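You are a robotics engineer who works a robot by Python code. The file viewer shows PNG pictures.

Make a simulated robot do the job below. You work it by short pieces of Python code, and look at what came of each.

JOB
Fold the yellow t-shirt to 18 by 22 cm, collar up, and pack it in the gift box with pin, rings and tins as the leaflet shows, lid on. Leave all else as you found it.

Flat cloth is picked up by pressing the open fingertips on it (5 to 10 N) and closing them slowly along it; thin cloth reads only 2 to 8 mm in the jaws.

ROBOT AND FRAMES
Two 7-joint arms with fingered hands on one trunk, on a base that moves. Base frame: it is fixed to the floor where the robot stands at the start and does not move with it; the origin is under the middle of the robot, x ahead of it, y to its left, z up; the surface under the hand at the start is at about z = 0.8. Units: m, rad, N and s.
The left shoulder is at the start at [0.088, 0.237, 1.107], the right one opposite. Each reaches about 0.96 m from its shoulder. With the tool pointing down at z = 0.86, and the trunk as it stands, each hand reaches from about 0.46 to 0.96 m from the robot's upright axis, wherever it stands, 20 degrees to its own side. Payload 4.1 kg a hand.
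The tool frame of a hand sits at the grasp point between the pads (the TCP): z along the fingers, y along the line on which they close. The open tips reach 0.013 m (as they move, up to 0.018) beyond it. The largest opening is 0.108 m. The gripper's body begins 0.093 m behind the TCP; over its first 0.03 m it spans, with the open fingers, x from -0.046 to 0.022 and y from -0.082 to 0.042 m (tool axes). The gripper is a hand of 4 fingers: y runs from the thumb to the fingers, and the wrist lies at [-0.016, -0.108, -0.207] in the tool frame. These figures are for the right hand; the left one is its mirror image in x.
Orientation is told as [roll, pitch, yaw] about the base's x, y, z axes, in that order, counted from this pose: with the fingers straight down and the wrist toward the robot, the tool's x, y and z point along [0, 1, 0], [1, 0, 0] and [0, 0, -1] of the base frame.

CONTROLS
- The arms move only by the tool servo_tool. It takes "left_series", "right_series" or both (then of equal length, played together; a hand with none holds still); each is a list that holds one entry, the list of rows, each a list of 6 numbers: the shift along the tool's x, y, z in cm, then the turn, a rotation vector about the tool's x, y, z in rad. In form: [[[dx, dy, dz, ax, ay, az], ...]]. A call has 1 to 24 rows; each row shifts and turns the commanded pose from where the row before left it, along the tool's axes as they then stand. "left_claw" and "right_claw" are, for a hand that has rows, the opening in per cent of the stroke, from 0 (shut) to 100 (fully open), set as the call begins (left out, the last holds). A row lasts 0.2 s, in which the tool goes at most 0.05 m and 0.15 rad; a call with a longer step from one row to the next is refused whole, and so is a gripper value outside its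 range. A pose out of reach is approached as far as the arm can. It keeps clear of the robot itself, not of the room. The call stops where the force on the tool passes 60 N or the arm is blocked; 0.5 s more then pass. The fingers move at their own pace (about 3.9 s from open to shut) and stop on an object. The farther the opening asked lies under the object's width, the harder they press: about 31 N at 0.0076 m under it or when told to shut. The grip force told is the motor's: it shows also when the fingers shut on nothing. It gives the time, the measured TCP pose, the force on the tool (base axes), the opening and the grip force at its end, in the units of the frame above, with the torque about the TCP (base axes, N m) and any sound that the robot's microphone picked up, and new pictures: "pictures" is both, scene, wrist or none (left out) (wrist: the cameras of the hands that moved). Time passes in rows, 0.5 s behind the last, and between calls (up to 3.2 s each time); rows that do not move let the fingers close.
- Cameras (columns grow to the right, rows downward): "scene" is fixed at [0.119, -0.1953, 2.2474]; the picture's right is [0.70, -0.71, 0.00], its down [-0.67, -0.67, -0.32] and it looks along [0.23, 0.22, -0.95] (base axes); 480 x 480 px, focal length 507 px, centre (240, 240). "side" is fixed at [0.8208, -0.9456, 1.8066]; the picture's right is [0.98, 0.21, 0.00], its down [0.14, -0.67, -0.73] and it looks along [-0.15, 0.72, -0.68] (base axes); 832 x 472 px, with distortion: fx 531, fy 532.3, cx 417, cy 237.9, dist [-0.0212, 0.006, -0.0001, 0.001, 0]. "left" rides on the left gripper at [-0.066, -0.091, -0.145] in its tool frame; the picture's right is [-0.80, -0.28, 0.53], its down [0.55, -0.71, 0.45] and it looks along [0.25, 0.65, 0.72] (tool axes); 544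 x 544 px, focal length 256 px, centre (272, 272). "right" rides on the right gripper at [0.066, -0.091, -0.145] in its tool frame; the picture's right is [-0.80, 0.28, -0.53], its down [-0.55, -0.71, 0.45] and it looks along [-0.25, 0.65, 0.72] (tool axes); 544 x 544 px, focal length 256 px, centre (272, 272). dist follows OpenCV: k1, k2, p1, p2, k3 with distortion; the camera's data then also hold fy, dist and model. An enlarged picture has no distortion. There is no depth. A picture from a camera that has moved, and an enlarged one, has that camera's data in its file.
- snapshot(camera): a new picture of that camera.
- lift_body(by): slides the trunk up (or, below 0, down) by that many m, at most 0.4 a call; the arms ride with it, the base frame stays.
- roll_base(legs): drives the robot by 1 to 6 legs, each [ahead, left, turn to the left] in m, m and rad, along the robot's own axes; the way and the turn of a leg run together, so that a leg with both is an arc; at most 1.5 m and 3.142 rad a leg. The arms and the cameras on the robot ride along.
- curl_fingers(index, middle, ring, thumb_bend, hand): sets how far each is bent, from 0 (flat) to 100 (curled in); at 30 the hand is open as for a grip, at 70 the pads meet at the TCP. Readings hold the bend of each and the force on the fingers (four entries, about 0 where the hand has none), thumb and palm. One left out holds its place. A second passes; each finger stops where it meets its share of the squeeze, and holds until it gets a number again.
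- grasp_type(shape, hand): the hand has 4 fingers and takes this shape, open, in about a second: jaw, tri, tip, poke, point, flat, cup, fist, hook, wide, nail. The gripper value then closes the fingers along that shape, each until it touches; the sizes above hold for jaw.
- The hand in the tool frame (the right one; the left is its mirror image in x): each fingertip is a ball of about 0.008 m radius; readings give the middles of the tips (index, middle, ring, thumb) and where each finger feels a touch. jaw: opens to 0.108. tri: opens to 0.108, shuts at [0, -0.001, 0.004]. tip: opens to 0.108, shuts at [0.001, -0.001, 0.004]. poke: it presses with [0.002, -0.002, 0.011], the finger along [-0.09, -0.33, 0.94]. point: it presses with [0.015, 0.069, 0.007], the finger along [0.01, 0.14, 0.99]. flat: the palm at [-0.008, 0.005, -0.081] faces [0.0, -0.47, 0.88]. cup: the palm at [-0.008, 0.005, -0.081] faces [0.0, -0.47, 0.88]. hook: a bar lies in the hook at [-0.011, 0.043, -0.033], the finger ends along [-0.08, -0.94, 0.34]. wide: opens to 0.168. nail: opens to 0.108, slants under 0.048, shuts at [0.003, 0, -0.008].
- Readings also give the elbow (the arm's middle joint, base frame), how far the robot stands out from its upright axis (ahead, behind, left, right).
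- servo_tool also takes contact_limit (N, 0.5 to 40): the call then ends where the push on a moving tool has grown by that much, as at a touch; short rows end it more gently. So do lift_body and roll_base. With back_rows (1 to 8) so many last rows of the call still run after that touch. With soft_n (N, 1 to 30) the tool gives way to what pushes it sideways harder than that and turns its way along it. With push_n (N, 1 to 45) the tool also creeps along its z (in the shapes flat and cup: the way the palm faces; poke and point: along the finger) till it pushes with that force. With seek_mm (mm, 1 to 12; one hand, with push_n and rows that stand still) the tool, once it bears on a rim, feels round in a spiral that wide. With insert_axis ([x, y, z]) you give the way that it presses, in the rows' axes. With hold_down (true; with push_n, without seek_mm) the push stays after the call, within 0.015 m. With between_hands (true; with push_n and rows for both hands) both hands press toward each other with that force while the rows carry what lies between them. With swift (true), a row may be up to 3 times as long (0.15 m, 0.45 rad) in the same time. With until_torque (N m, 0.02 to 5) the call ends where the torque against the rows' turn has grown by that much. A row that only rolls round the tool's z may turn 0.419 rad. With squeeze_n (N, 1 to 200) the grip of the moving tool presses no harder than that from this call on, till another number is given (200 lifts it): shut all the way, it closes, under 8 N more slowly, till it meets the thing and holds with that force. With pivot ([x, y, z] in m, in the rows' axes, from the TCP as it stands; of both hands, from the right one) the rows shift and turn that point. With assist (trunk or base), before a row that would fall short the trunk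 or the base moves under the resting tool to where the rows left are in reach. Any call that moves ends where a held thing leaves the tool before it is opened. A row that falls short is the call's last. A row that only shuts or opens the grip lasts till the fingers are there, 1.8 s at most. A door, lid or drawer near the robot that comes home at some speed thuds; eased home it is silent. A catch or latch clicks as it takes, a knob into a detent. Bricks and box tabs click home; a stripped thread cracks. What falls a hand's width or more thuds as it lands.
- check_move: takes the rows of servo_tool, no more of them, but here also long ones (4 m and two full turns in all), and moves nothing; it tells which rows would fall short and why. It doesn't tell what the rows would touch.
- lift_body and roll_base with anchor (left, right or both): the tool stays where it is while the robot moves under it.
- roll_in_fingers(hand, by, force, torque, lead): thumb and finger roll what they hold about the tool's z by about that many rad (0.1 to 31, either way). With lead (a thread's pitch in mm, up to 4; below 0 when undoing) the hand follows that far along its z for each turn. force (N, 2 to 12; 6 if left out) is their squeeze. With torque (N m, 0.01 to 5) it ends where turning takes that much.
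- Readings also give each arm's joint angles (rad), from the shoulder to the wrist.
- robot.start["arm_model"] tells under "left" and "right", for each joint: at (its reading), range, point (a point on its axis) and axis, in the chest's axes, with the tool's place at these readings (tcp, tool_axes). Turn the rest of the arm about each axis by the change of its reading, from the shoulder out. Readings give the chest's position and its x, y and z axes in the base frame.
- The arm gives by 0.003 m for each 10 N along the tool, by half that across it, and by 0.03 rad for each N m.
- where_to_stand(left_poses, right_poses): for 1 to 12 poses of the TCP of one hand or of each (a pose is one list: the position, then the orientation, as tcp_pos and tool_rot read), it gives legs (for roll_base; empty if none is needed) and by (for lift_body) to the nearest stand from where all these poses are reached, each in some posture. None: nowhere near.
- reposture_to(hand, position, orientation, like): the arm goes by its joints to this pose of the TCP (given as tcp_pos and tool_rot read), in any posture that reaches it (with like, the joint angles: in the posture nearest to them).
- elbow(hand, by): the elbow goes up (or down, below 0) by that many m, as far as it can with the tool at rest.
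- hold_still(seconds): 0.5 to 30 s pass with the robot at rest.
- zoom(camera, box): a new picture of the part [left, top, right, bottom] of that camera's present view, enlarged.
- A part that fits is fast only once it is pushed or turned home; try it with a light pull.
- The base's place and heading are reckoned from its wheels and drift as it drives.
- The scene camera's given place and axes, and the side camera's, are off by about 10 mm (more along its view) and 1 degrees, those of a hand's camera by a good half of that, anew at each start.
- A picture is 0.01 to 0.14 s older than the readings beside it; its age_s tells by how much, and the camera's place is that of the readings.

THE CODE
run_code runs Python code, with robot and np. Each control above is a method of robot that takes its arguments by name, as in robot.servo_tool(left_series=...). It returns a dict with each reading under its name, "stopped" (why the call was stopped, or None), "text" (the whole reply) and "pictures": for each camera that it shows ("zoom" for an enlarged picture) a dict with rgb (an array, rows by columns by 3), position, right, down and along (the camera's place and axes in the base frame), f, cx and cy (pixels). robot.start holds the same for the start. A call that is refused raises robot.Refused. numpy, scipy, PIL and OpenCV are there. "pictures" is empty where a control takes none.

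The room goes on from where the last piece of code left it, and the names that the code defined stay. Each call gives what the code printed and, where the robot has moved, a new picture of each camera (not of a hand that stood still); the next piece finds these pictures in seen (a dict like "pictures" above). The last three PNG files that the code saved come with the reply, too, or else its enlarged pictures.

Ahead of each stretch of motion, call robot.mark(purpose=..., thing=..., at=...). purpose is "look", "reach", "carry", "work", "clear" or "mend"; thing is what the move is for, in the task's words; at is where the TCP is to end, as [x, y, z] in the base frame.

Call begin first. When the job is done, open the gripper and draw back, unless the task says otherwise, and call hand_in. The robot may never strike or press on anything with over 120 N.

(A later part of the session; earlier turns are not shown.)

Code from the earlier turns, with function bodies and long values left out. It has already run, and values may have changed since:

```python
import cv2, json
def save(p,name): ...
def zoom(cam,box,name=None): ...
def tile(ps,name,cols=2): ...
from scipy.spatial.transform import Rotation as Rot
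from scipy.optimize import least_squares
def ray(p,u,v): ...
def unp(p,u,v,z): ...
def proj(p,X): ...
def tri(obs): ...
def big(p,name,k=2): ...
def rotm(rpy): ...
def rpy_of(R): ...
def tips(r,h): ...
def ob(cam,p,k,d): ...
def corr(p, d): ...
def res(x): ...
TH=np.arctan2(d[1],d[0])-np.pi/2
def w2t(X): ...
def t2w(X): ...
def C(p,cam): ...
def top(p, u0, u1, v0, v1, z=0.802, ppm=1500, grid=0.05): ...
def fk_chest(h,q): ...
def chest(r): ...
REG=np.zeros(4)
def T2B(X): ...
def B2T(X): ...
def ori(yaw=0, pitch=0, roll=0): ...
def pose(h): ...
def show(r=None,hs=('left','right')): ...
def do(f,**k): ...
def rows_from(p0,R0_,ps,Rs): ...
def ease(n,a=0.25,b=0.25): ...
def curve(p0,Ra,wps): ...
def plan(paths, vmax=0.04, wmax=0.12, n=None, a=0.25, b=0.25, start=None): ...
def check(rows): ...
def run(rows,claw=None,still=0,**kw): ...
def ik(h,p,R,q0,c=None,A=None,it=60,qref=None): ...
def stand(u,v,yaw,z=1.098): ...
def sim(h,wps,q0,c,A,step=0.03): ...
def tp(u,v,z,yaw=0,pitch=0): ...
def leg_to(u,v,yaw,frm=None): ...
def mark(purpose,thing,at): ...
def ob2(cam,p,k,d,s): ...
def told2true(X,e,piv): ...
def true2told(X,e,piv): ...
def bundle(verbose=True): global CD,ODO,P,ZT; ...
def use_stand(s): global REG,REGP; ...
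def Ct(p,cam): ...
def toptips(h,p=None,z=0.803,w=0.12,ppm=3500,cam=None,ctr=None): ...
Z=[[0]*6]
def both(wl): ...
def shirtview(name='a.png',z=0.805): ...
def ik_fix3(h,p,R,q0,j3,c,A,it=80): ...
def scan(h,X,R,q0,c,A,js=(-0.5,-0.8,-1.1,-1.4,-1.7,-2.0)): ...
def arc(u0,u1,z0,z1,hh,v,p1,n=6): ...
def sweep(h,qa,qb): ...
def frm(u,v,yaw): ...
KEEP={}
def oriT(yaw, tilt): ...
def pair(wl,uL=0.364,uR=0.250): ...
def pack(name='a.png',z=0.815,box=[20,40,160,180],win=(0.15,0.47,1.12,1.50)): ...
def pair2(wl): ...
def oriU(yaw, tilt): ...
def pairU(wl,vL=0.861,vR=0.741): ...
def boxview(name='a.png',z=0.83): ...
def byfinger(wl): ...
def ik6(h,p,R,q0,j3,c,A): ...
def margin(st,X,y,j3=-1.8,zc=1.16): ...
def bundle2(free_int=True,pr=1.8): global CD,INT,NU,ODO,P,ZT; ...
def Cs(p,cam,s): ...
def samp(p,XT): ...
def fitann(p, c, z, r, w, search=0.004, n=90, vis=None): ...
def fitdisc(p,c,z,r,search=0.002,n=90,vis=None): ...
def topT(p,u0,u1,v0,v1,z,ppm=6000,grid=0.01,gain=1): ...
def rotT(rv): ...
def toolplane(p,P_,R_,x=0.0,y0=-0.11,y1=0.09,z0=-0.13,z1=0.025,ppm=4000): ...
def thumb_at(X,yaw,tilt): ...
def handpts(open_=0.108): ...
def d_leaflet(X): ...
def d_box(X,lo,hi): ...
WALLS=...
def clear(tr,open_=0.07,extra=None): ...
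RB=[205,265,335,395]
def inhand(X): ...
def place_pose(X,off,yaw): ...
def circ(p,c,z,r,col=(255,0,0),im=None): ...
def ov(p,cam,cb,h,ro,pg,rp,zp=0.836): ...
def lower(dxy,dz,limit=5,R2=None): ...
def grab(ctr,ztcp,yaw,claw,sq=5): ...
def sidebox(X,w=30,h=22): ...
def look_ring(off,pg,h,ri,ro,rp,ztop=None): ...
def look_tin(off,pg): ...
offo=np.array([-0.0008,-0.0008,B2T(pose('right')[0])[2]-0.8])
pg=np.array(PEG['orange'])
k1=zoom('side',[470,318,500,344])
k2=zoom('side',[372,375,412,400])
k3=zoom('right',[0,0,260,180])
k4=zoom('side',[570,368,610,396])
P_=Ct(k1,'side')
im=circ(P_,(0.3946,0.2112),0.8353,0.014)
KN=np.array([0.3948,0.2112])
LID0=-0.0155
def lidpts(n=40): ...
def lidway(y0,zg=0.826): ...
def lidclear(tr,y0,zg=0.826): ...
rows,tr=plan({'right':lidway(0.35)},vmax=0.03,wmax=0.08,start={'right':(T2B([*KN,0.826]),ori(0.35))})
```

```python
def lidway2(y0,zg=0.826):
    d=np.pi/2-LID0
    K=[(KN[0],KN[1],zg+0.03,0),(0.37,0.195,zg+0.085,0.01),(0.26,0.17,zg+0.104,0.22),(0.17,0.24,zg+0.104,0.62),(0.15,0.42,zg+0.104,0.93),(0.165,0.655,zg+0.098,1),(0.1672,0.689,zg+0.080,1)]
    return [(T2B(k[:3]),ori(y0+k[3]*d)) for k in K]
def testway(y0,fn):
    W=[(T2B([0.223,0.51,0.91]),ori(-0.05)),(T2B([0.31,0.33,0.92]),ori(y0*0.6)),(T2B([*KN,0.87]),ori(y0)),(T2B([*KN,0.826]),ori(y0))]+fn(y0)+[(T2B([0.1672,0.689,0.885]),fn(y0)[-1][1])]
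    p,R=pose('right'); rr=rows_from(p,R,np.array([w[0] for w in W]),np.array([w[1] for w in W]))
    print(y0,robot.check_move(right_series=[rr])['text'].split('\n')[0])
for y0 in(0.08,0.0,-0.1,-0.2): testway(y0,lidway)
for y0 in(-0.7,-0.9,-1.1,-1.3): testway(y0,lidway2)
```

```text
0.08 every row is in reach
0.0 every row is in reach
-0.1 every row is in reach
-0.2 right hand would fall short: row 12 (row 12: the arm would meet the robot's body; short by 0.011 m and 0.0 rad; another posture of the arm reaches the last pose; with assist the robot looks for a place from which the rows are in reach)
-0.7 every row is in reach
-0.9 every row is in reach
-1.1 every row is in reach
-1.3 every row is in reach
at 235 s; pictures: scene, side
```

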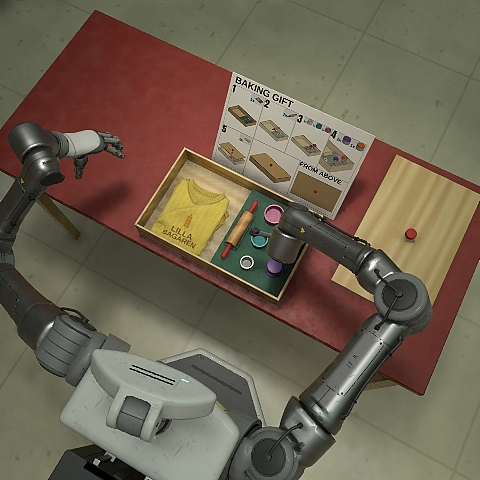

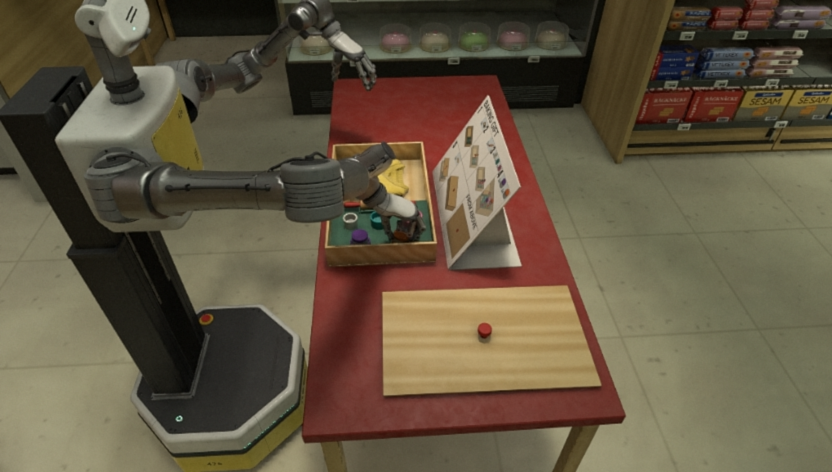

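```python
p,R=pose('right'); c=B2T(p); Y0=0.0
mark('clear','orange tin',T2B(c+[0,0,0.05]))
r=run({'right':Z},claw=48)
W=[(T2B(c+[0,0,0.028]),R),(T2B(c+[0.008,-0.025,0.056]),ori(-0.05)),(T2B([0.29,0.37,0.918]),ori(-0.04)),(T2B([0.383,0.226,0.89]),ori(Y0)),(T2B([*KN,0.86]),ori(Y0))]
rows,tr=plan({'right':W},vmax=0.038,b=0.35); check(rows); clear(tr['right'],0.055)
mark('reach','lid',T2B([*KN,0.826]))
r=run(rows,claw=48); show(hs=('right',)); print(r['right_fingertips'],r['right_joint angles'])
r1=zoom('right',[170,280,330,440]); q=zoom('side',[320,130,450,270]); s=zoom('scene',[130,135,330,310])
KEEP['packed']=(q,s)
P_=Ct(r1,'right'); im=circ(P_,KN,0.834,0.016); circ(P_,KN,0.8265,0.016,(0,255,0),im); circ(P_,KN,0.8107,0.009,(0,0,255),im)
tile([im,q],'a.png',2)
s1=zoom('scene',[130,135,260,265]); s2=zoom('scene',[205,185,325,305])
tile([topT(Ct(s1,'scene'),0.01,0.32,0.66,0.93,0.818,ppm=3000,grid=0.02),topT(Ct(s2,'scene'),0.01,0.32,0.44,0.71,0.85,ppm=3000,grid=0.02)],'b.png',2)
```

```text
['every row is in reach', 'right fingertips at the last pose, as now bent (base frame): [[0.829, -0.23, 0.856], [0.833, -0.249, 0.856], [0.798, -0.274, 0.92], [0.765, -0.258, 0.857]]']
leaflet [0.081 0.091 0.096 0.086 0.071 0.067 0.082 0.112 0.144 0.168 0.182 0.181
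 0.178]
walls   [0.016 0.028 0.025 0.029 0.046 0.079 0.116 0.158 0.192 0.21  0.214 0.209
 0.206]
t 239.2 stopped None {}
  right T [0.3958 0.2107 0.86  ] rpy [-0.005  0.004  0.002] F [-0.6, 1.0, 1.6] open 0.0514 grip 0.0 ff [0.1, 0.1, 0.1, 0.1, 0.0, 0.1]
[[0.0093, 0.035, 0.0042], [-0.0099, 0.0321, 0.0041], [-0.0268, -0.0069, -0.06], [-0.0037, -0.0343, 0.0026]] [1.396, 0.99, -1.669, 1.025, -1.548, 0.621, -2.723]
at 239 s; pictures: scene, right, side, a.png, b.png
```

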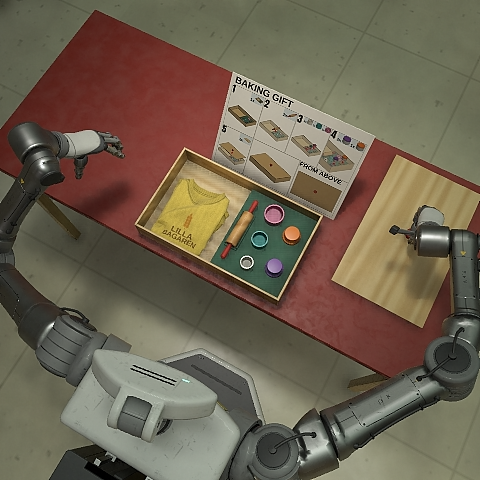

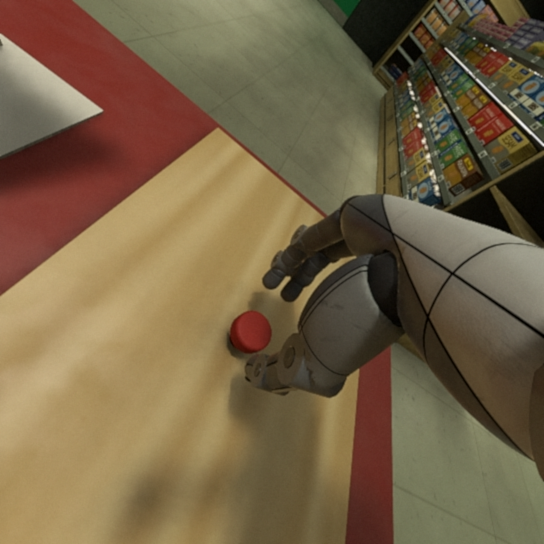

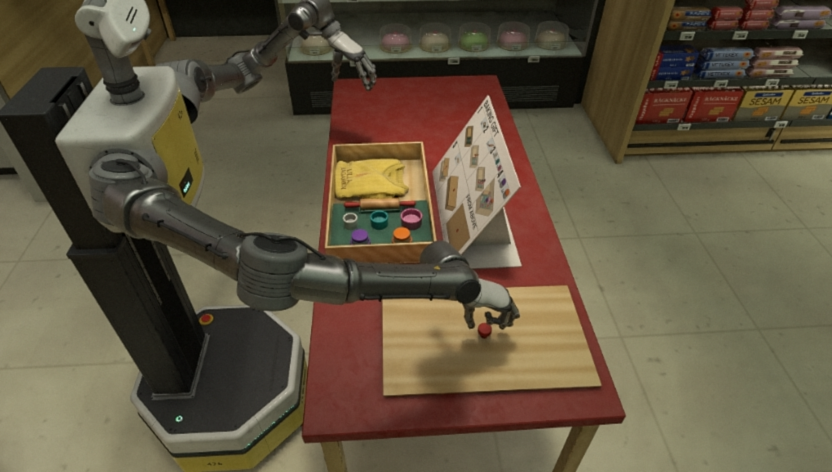

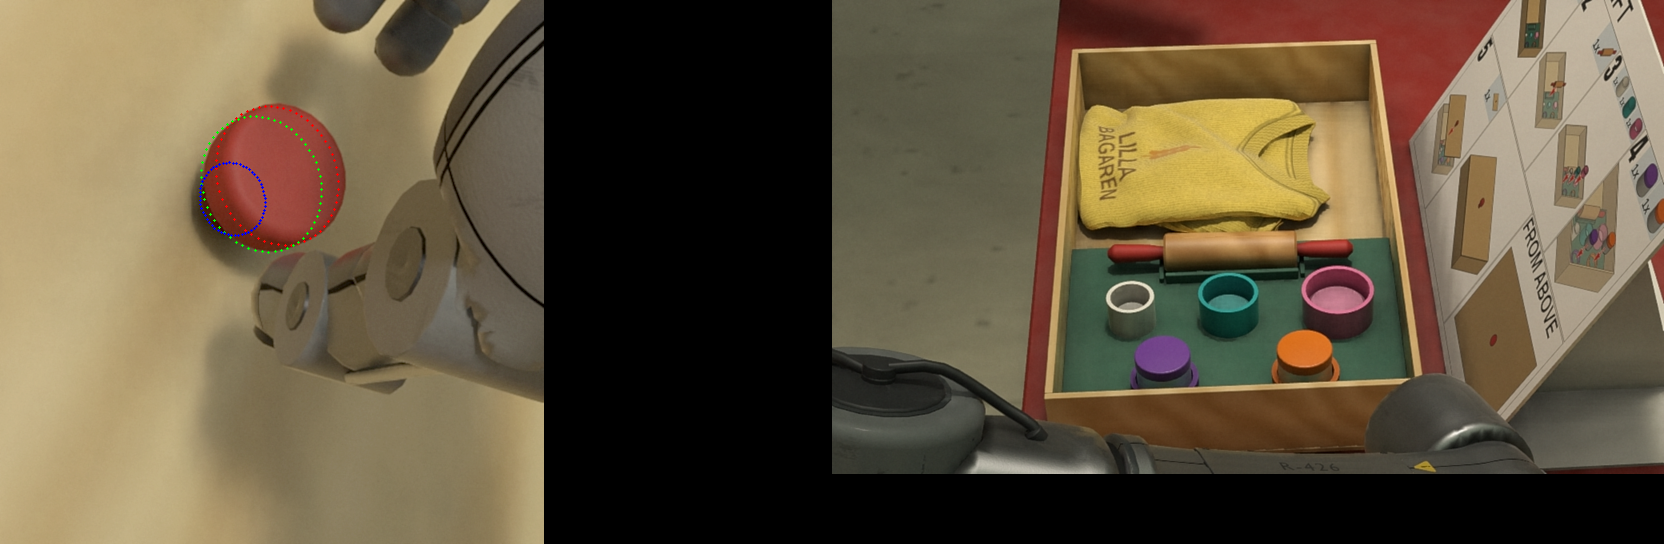

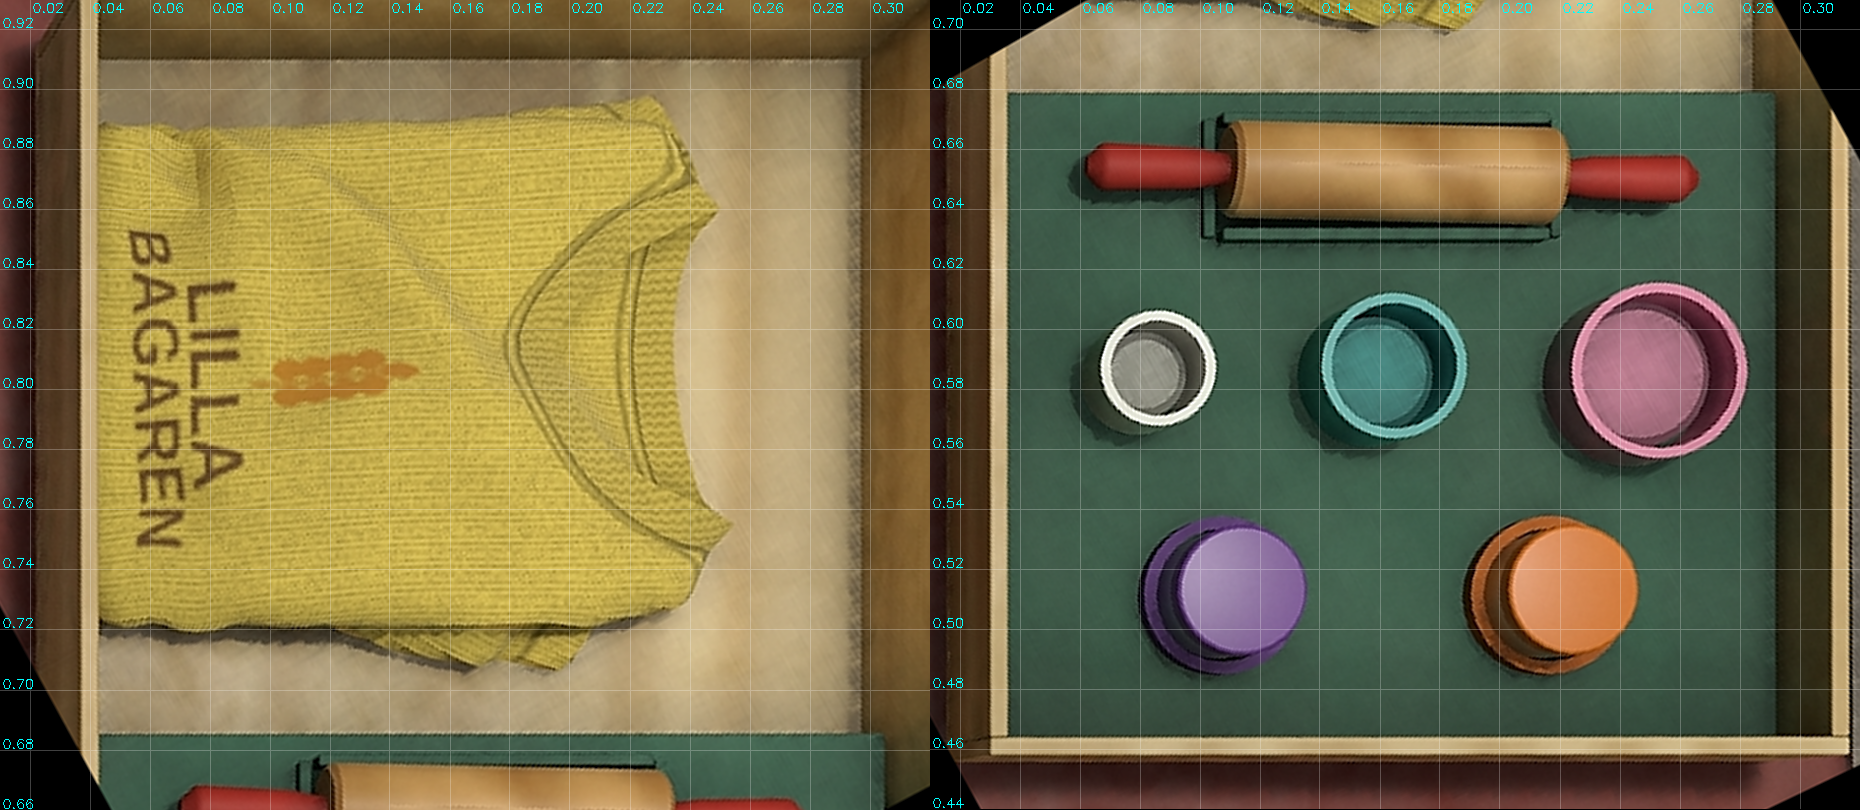

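```python
r=grab((KN[0]-0.0003,KN[1]),0.8262,Y0,38,sq=7)
r=run({'right':Z},claw=0,squeeze_n=15); show(hs=('right',)); print(r['right_fingertips'],r.get('right_touch'),r['right_mean force'],r['right_moment'])
F0=np.array(r['right_mean force'])
r1=zoom('right',RB); q=zoom('side',[460,300,510,345])
P_=Ct(r1,'right'); im=circ(P_,KN,0.834,0.016); circ(P_,KN,0.8265,0.016,(0,255,0),im); circ(P_,KN,0.8107,0.009,(0,0,255),im)
tile([im,q],'a.png',2)
```

```text
t 242.9 stopped None {}
  right T [0.3939 0.2119 0.8255] rpy [0.005 0.003 0.004] F [-0.7, -0.5, 1.4] open 0.0219 grip 6.4 ff [2.9, 3.3, 0.1, 0.0, 5.1, 0.0]
[[0.0088, 0.0167, 0.0042], [-0.0097, 0.0164, 0.0045], [-0.0269, -0.0048, -0.0704], [-0.0009, -0.0204, 0.0026]] [[0.0075, 0.0153, -0.001], [-0.007, 0.015, -0.0017], None, [0.0002, -0.0149, -0.0019]]
t 244.3 stopped None {}
  right T [0.394  0.2124 0.8258] rpy [0.005 0.002 0.002] F [-0.5, -0.2, 1.3] open 0.0178 grip 15.3 ff [8.5, 5.4, 0.1, 0.1, 11.5, 0.0]
[[0.0101, 0.0177, 0.0038], [-0.0096, 0.0126, 0.004], [-0.0275, -0.0042, -0.0711], [-0.0005, -0.0176, 0.0025]] [[0.0089, 0.015, -0.0033], [-0.0075, 0.0107, 0.0069], None, [0.0003, -0.0131, -0.003]] [-0.46, -0.18, 1.42] [-0.08, -0.01, -0.02]
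at 244 s; pictures: scene, right, side, a.png
```

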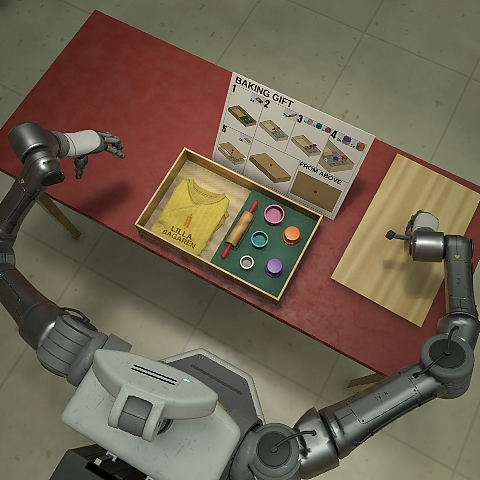

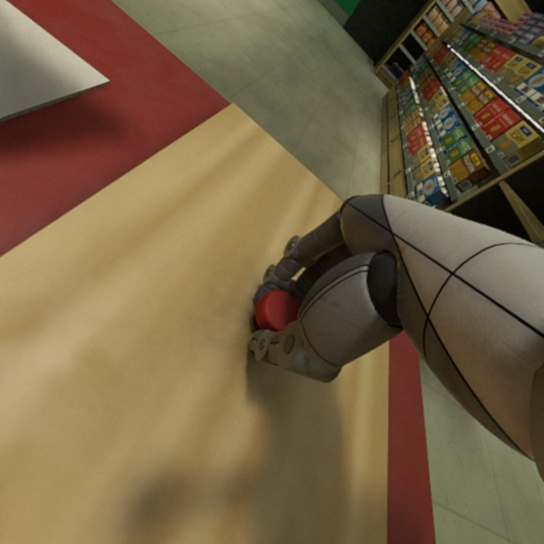

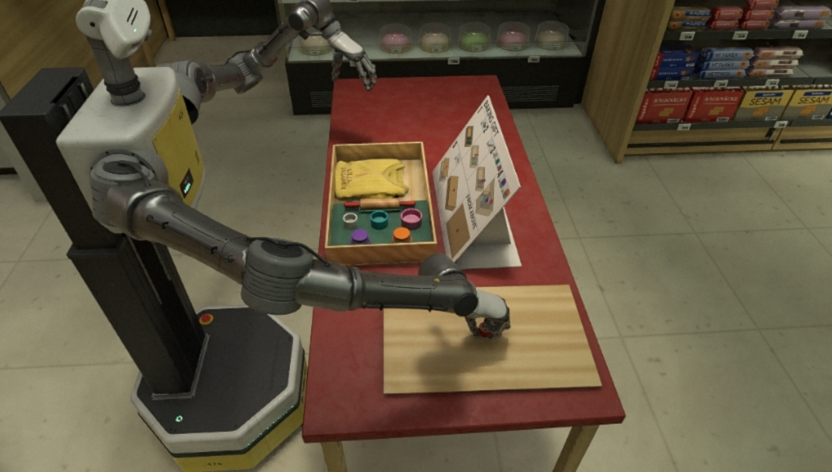

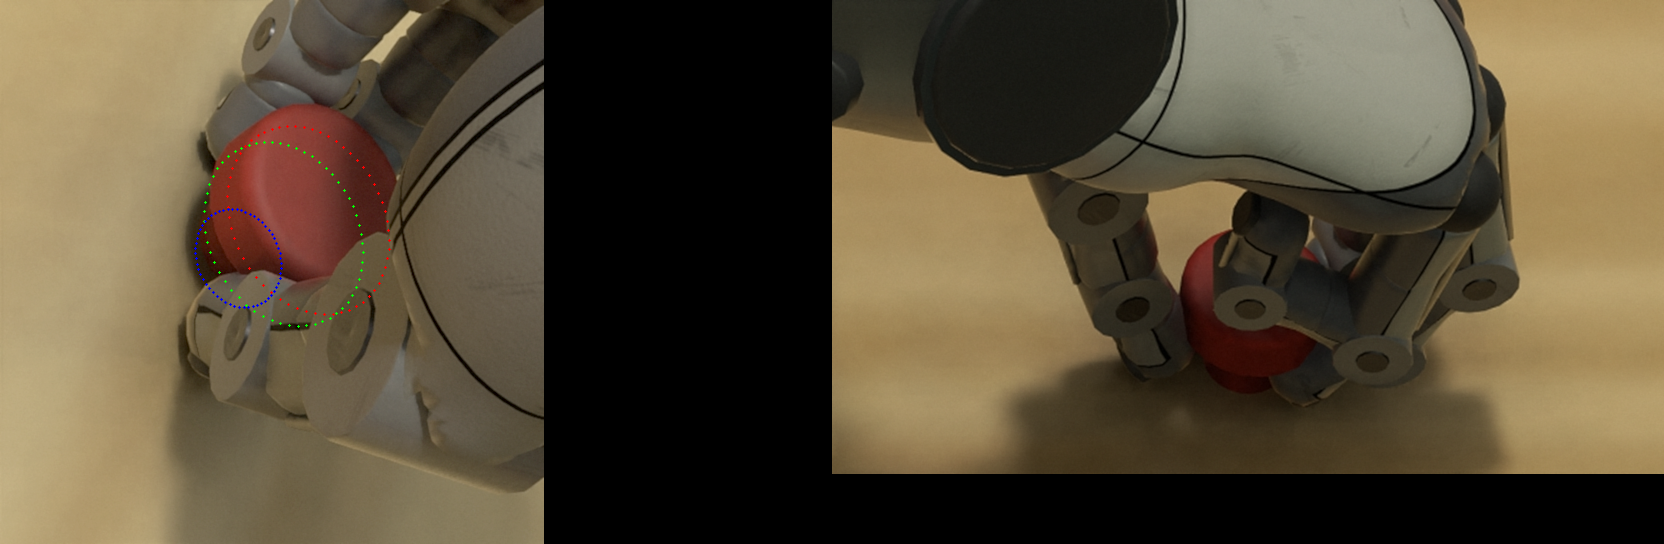

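```python
def rectR(x): return Rot.from_rotvec([x[4],x[5],0]).as_matrix()@Rot.from_euler('z',x[3]).as_matrix()
def rect_corners(x,a=0.231,b=0.141): return np.array([[a,b,0],[-a,b,0],[-a,-b,0],[a,-b,0]])@rectR(x).T+x[:3]
def corner_zooms(x,cams=('scene','side'),hw={'scene':22,'side':26,'left':60,'right':60}):
    out=[]
    for cam in cams:
        full=robot.snapshot(camera=cam)['pictures'][cam]; P_=Ct(full,cam); H,W=full['rgb'].shape[:2]
        for X in rect_corners(x):
            if (t2w(X)-P_['position'])@P_['along']<0.02: continue
            px,py=proj(P_,t2w(X))[0]; h=hw[cam]; hh=h if cam!='side' else int(h*0.62)
            if not(3<px<W-3 and 3<py<H-3): continue
            bx=[int(np.clip(px-h,0,W-2*h)),int(np.clip(py-hh,0,H-2*hh))]; bx+=[bx[0]+2*h,bx[1]+2*hh]
            out.append(Ct(zoom(cam,bx),cam)); out[-1]['cam']=cam
    return out
def fitrect(pics,x0,a=0.231,b=0.141,bands=(0.008,0.003,0.0012),free=(0,1,2,3,4,5),size=False,thr=0.35):
    x=np.array(x0,float); ab=np.array([a,b])
    t=np.linspace(-0.985,0.985,120)
    L=np.vstack([np.stack([t,np.full_like(t,s),0*t],1) for s in(1,-1)]+[np.stack([np.full_like(t,s),t,0*t],1) for s in(1,-1)])
    N=np.vstack([np.tile([0,s,0],(len(t),1)) for s in(1,-1)]+[np.tile([s,0,0],(len(t),1)) for s in(1,-1)]).astype(float)
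    for band in bands:
        R=rectR(x); X=(L*[*ab,0])@R.T+x[:3]; Nw=N@R.T; s=np.arange(-band-0.0006,band+0.0006,0.00005); obs=[]
        for p in pics:
            S=X[:,None]+Nw[:,None]*s[None,:,None]; I,ok=samp(p,S); ok=ok.all(1)&((t2w(X)-p['position'])@p['along']>0.02)
            if not ok.any(): continue
            G=np.gradient(cv2.GaussianBlur(I,(0,0),sigmaX=3,sigmaY=0.01),axis=1); g=-(G[...,0]*0.3+G[...,1]*0.7); g[:,np.abs(s)>band]=-9
            j=g.argmax(1); w=g.max(1); ok&=w>thr
            if ok.any():
                Y=S[np.arange(len(j)),j][ok]; o=w2t(np.array(p['position'])); obs.append((o,Y-o,np.where(ok)[0],p))
        def res(y):
            xx=x.copy(); xx[list(free)]=y[:len(free)]; aa=y[len(free):] if size else ab; R=rectR(xx); out=[]
            for o,D,i,p in obs:
                ol=R.T@(o-xx[:3]); Dl=D@R; Q=ol+Dl*(-ol[2]/Dl[:,2])[:,None]
                out.append(((Q-L[i]*[*aa,0])*N[i]).sum(1))
            return np.concatenate(out)/0.0003
        f=least_squares(res,np.r_[x[list(free)],ab if size else []],loss='cauchy',x_scale=0.001)
        x[list(free)]=f.x[:len(free)]
        if size: ab=f.x[len(free):]
    print('n',len(f.fun),'inl',np.mean(np.abs(f.fun)<1.5).round(2),'x',x.round(4),'ab',ab.round(4))
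    return x,ab
def showrect(pics,x,name,ab=(0.231,0.141),x2=None):
    ims=[]
    for p in pics:
        im=p['rgb'].copy()
        for xx,col in((x,(255,0,0)),(x2,(0,0,255))):
            if xx is None: continue
            C=rect_corners(xx,*ab)
            for k in range(4):
                X=t2w(C[k]+(C[(k+1)%4]-C[k])*np.linspace(0,1,150)[:,None]); X=X[(X-p['position'])@p['along']>0.02]
                for u_,v_ in proj(p,X):
                    if abs(u_)<2000 and abs(v_)<2000: cv2.circle(im,(int(round(u_-.5)),int(round(v_-.5))),2,col,-1)
        k=440/im.shape[1]; ims.append(cv2.resize(im,None,fx=k,fy=k,interpolation=cv2.INTER_AREA))
    tile(ims,name,4)
xb0=np.array([0.1672,0.689,0.87,-np.pi/2,0,0])
zb=corner_zooms(xb0); print(len(zb))
xb,abb=fitrect(zb,xb0,bands=(0.002,0.001),free=(0,1,2,3),size=True); showrect(zb,xb,'a.png',abb)
xl0=np.array([0.397,0.212,0.812,LID0,0,0])
zl=corner_zooms(xl0); print(len(zl))
xl,abl=fitrect(zl,xl0,size=True); showrect(zl,xl,'b.png',abl)
```

```text
8
n 408 inl 1.0 x [ 0.1667  0.689   0.8699 -1.5699  0.      0.    ] ab [0.2312 0.141 ]
7
n 251 inl 0.93 x [ 0.3968  0.2119  0.8125 -0.025   0.009  -0.0018] ab [0.231  0.1411]
at 244 s; pictures: a.png, b.png
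```

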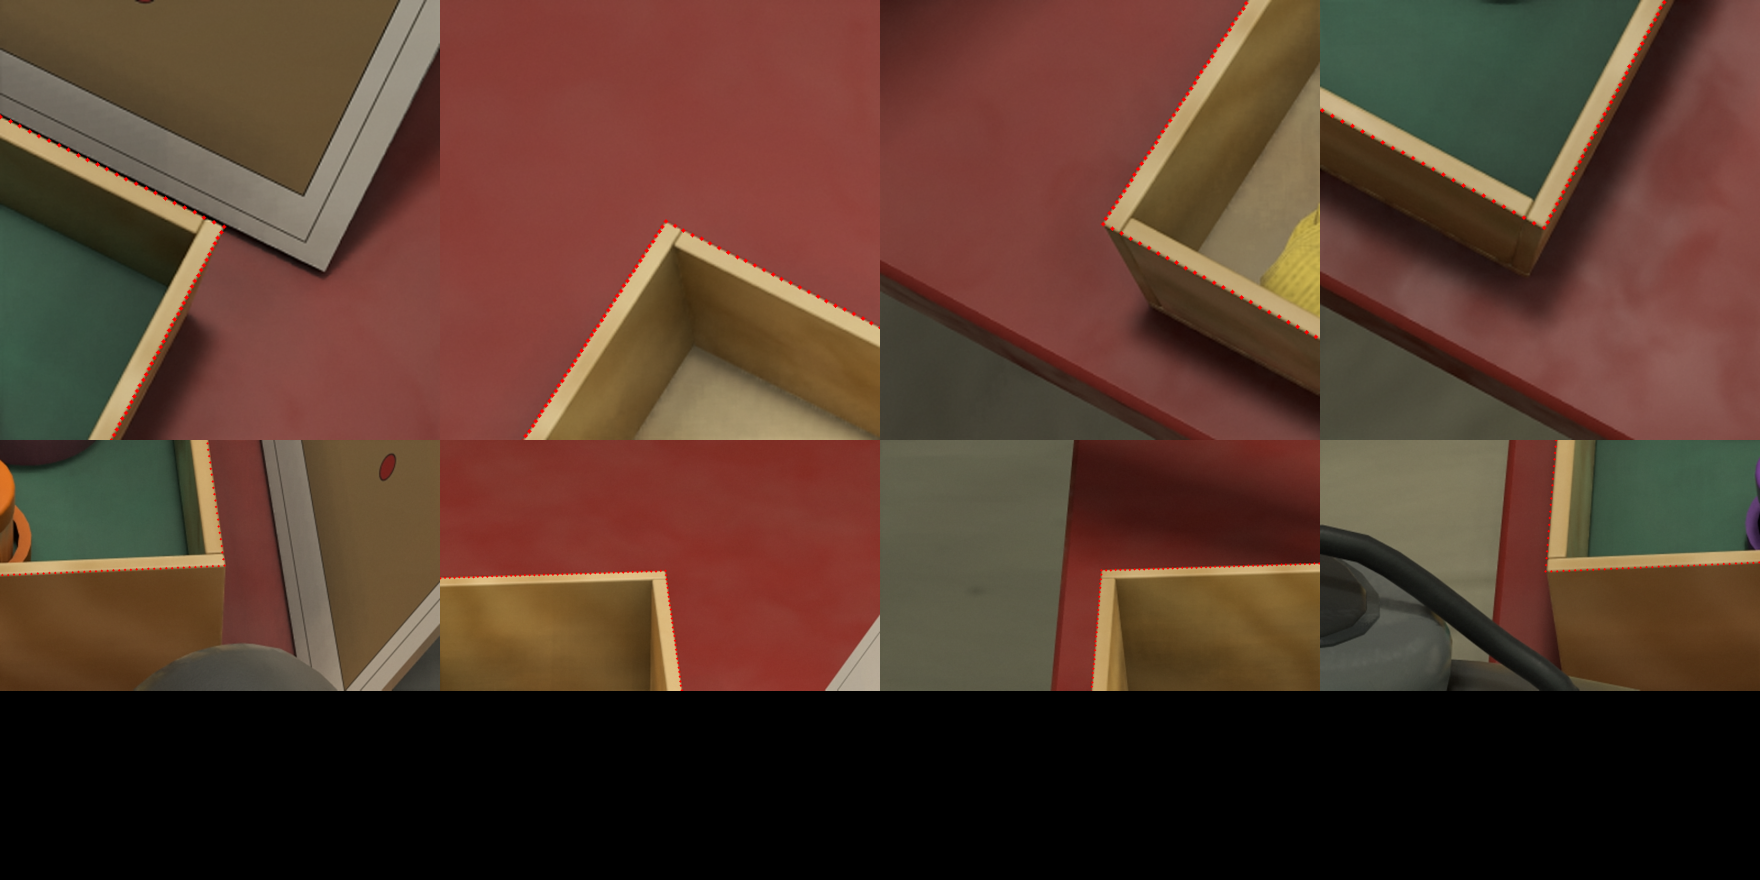

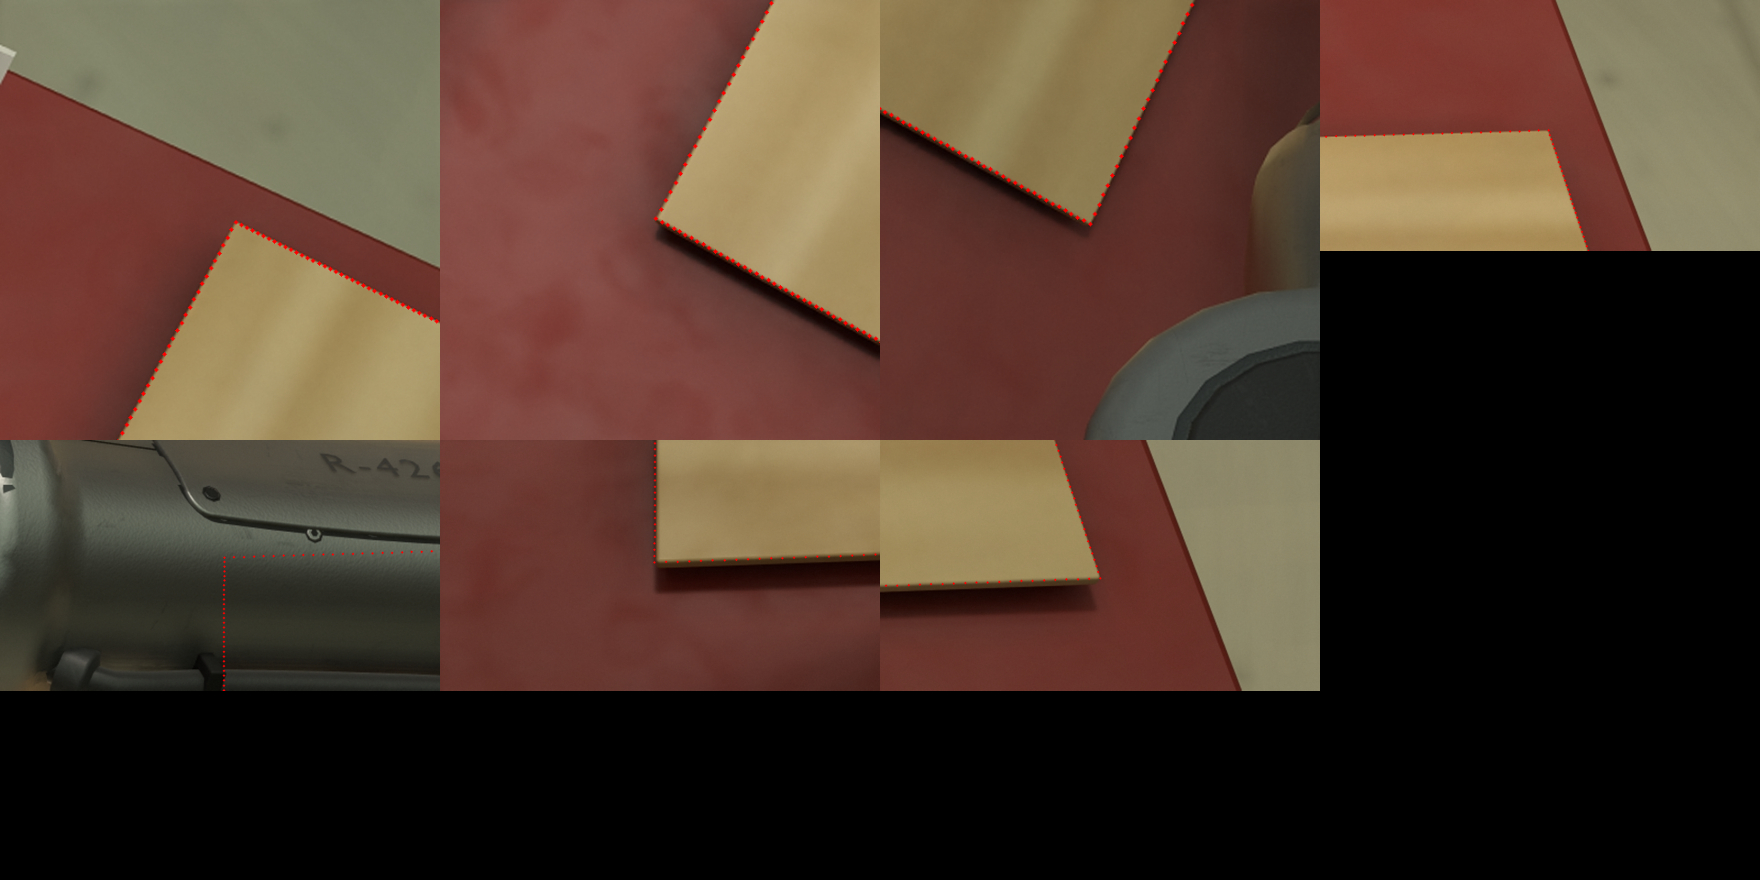

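```python
def lid_in_hand(x):
    p,R=pose('right'); Rz=Rot.from_euler('z',TH+REG[3]).as_matrix()
    return R.T@(T2B(x[:3])-p), R.T@Rz@rectR(x)
def lid_from_hand(lh,pr=None):
    p,R=pr or pose('right'); Rz=Rot.from_euler('z',TH+REG[3]).as_matrix()
    M=Rz.T@R@lh[1]; n=M[:,2]; ax=np.cross([0,0,1],n); rv=ax/max(np.linalg.norm(ax),1e-9)*np.arccos(np.clip(n[2],-1,1))
    Y=Rot.from_rotvec(rv).as_matrix().T@M
    return np.r_[B2T(p+R@lh[0]),np.arctan2(Y[1,0],Y[0,0]),rv[:2]]
def hand_for_lid(lh,x):
    Rz=Rot.from_euler('z',TH+REG[3]).as_matrix(); R=Rz@rectR(x)@lh[1].T
    return T2B(x[:3])-R@lh[0],R
LH=lid_in_hand(xl); print(LH[0],lid_from_hand(LH))
mark('carry','lid',T2B([0.1667,0.689,0.887]))
p,R=pose('right'); c=B2T(p)
rows,tr=plan({'right':[(T2B(c+[0,0,0.04]),R)]},n=5,a=0.5,b=0.3)
r=run(rows); show(hs=('right',)); print(r['right_fingertips'],r.get('right_touch'))
x0=lid_from_hand(LH); print('predicted',x0)
zl=corner_zooms(x0); xl,_=fitrect(zl,x0,bands=(0.012,0.004,0.0012)); showrect(zl,xl,'b.png')
```

```text
[-0.0006  0.0028  0.0133] [ 0.3968  0.2119  0.8125 -0.025   0.009  -0.0018]
t 246.6 stopped None {}
  right T [0.3936 0.2123 0.8663] rpy [0.005 0.002 0.002] F [0.0, 0.1, -3.9] open 0.0173 grip 15.1 ff [9.9, 4.6, 0.0, 0.0, 11.6, 0.1]
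[[0.0101, 0.0177, 0.0038], [-0.0093, 0.0129, 0.0038], [-0.0275, -0.0042, -0.0711], [-0.0005, -0.0176, 0.0025]] [[0.0089, 0.0158, -0.0021], [-0.0061, 0.0107, 0.0077], None, [0.0006, -0.0131, -0.0025]]
predicted [ 0.3963  0.2118  0.853  -0.025   0.009  -0.0018]
n 247 inl 0.86 x [ 0.3967  0.2118  0.852  -0.0175  0.0184 -0.0025] ab [0.231 0.141]
at 247 s; pictures: scene, right, side, b.png
```

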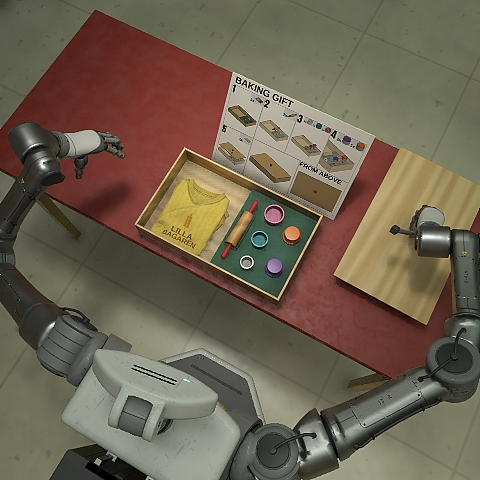

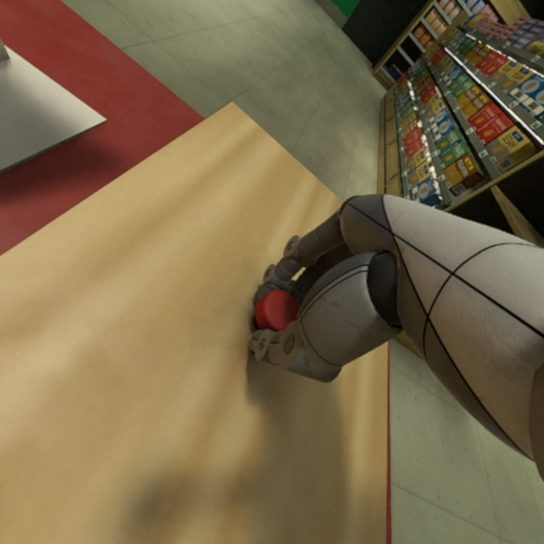

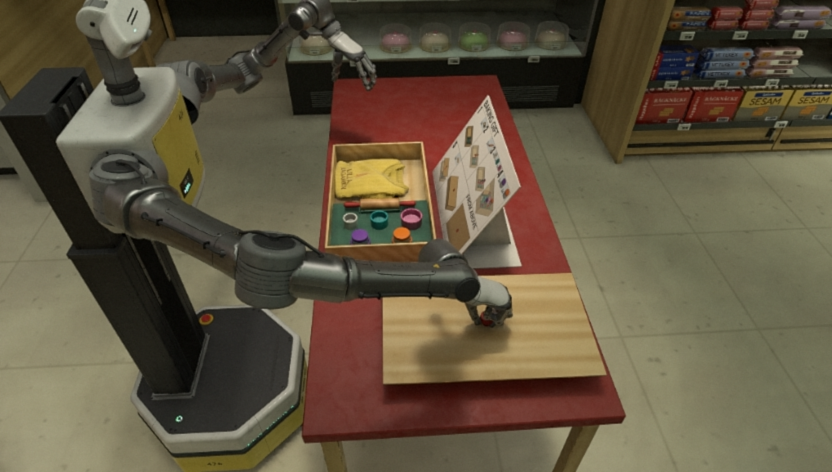

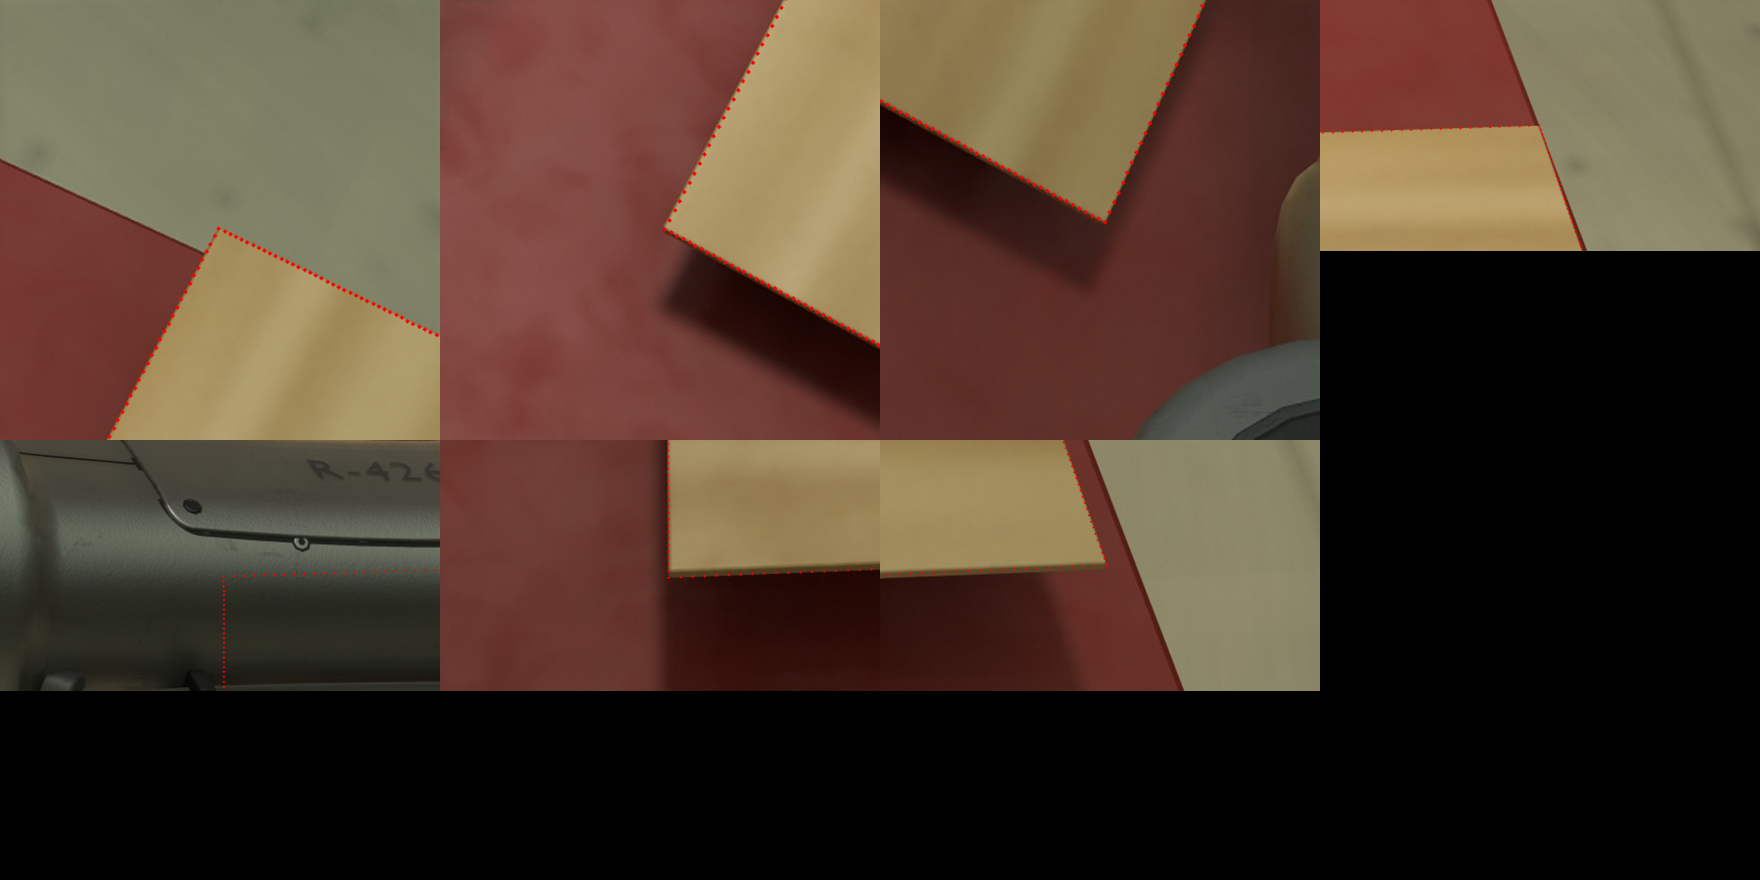

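```python
xl=np.array([0.3967,0.2118,0.8527,-0.019,0.011,-0.002]); LH=lid_in_hand(xl)
d=xb[3]-xl[3]
K=[(0.382,0.205,0.898,0.03),(0.30,0.235,0.917,0.36),(0.205,0.36,0.917,0.73),(0.168,0.53,0.917,0.96),(0.1667,0.665,0.910,1),(0.1667,0.689,0.894,1)]
W=[hand_for_lid(LH,np.array([k[0],k[1],k[2],xl[3]+k[3]*d,0,0])) for k in K]
rows,tr=plan({'right':W},vmax=0.036,wmax=0.1,n=24,a=0.25,b=0.35); print(len(rows['right'])); check(rows)
A=np.array(rows['right']); print(np.linalg.norm(A[:,:3],axis=1).round(1),np.linalg.norm(A[:,3:],axis=1).round(2))
out=[]
for pr in zip(*tr['right']):
    x=lid_from_hand(LH,pr); X=np.c_[lidpts(),np.full(160,-0.011)]@rectR(x).T+x[:3]
    out.append((d_leaflet(X).min(),min(d_box(X,*w).min() for w in WALLS)))
print(np.array(out).T.round(3))
```

```text
24
['every row is in reach', 'right fingertips at the last pose, as now bent (base frame): [[0.479, 0.155, 0.902], [0.458, 0.154, 0.902], [0.438, 0.165, 0.977], [0.461, 0.185, 0.903]]']
[1.2 1.9 1.7 1.1 1.5 2.  2.3 2.3 2.7 3.3 3.6 3.7 3.6 4.1 4.5 4.6 4.  3.6
 3.2 2.6 2.1 1.6 1.3 0.9] [0.01 0.02 0.02 0.08 0.1  0.11 0.12 0.12 0.12 0.12 0.12 0.12 0.11 0.09
 0.09 0.09 0.06 0.02 0.01 0.01 0.01 0.   0.   0.  ]
[[0.076 0.08  0.082 0.079 0.076 0.073 0.071 0.07  0.066 0.06  0.056 0.054
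  0.054 0.055 0.058 0.063 0.07  0.071 0.071 0.072 0.072 0.072 0.068 0.065]
 [0.101 0.101 0.099 0.082 0.062 0.043 0.035 0.036 0.036 0.036 0.036 0.036
  0.036 0.036 0.036 0.036 0.036 0.035 0.034 0.032 0.03  0.027 0.019 0.013]]
at 247 s; pictures: scene, side
```

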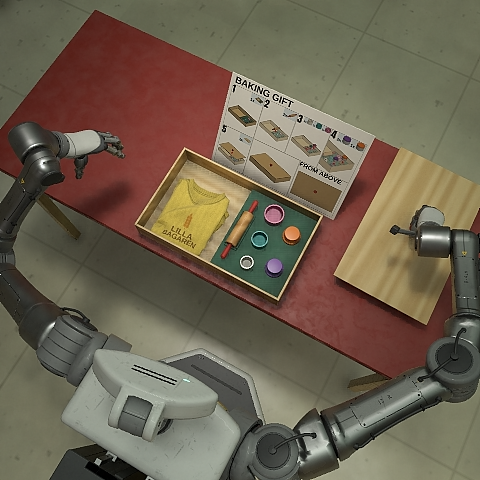

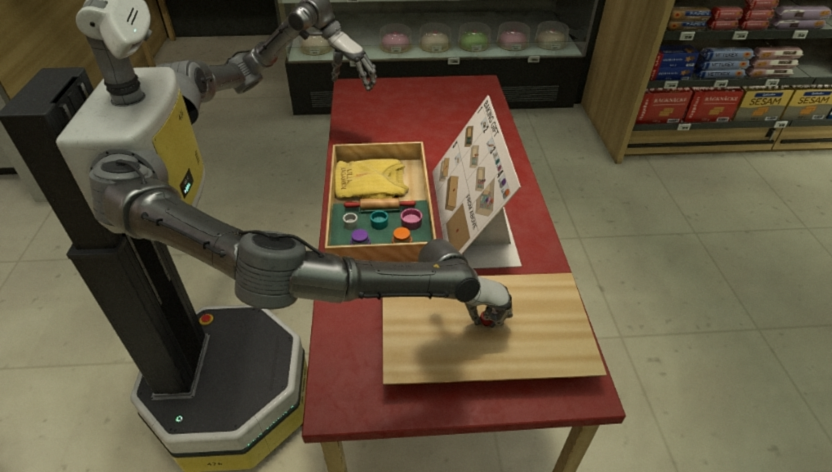

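```python
r=run(rows); show(hs=('right',)); print(r['right_fingertips'],r.get('right_touch'),r['right_joint angles'])
x0=lid_from_hand(LH); print('predicted',x0)
zl=corner_zooms(x0,cams=('scene','side','left')); xl,_=fitrect(zl,x0,bands=(0.008,0.003,0.0012)); showrect(zl,xl,'b.png',x2=xb)
```

```text
t 252.9 stopped None {}
  right T [0.1694 0.6941 0.9061] rpy [ 0.     0.004 -1.55 ] F [-0.1, -0.2, -2.4] open 0.0178 grip 15.1 ff [11.9, 9.6, 0.1, 0.0, 11.7, 0.0]
[[0.009, 0.0163, 0.0038], [-0.0102, 0.0129, 0.0049], [-0.0275, -0.0042, -0.0711], [-0.0005, -0.0177, 0.003]] [[0.0071, 0.0158, 0.0004], [-0.0079, 0.0136, -0.0002], None, [-0.0002, -0.0139, -0.0027]] [1.789, -0.096, -1.688, 0.684, -1.471, 1.888, -0.55]
predicted [ 0.1689  0.6911  0.8925 -1.571   0.0001 -0.006 ]
n 475 inl 0.88 x [ 0.169   0.692   0.893  -1.5833 -0.0051  0.0142] ab [0.231 0.141]
at 253 s; pictures: scene, right, side, b.png
```

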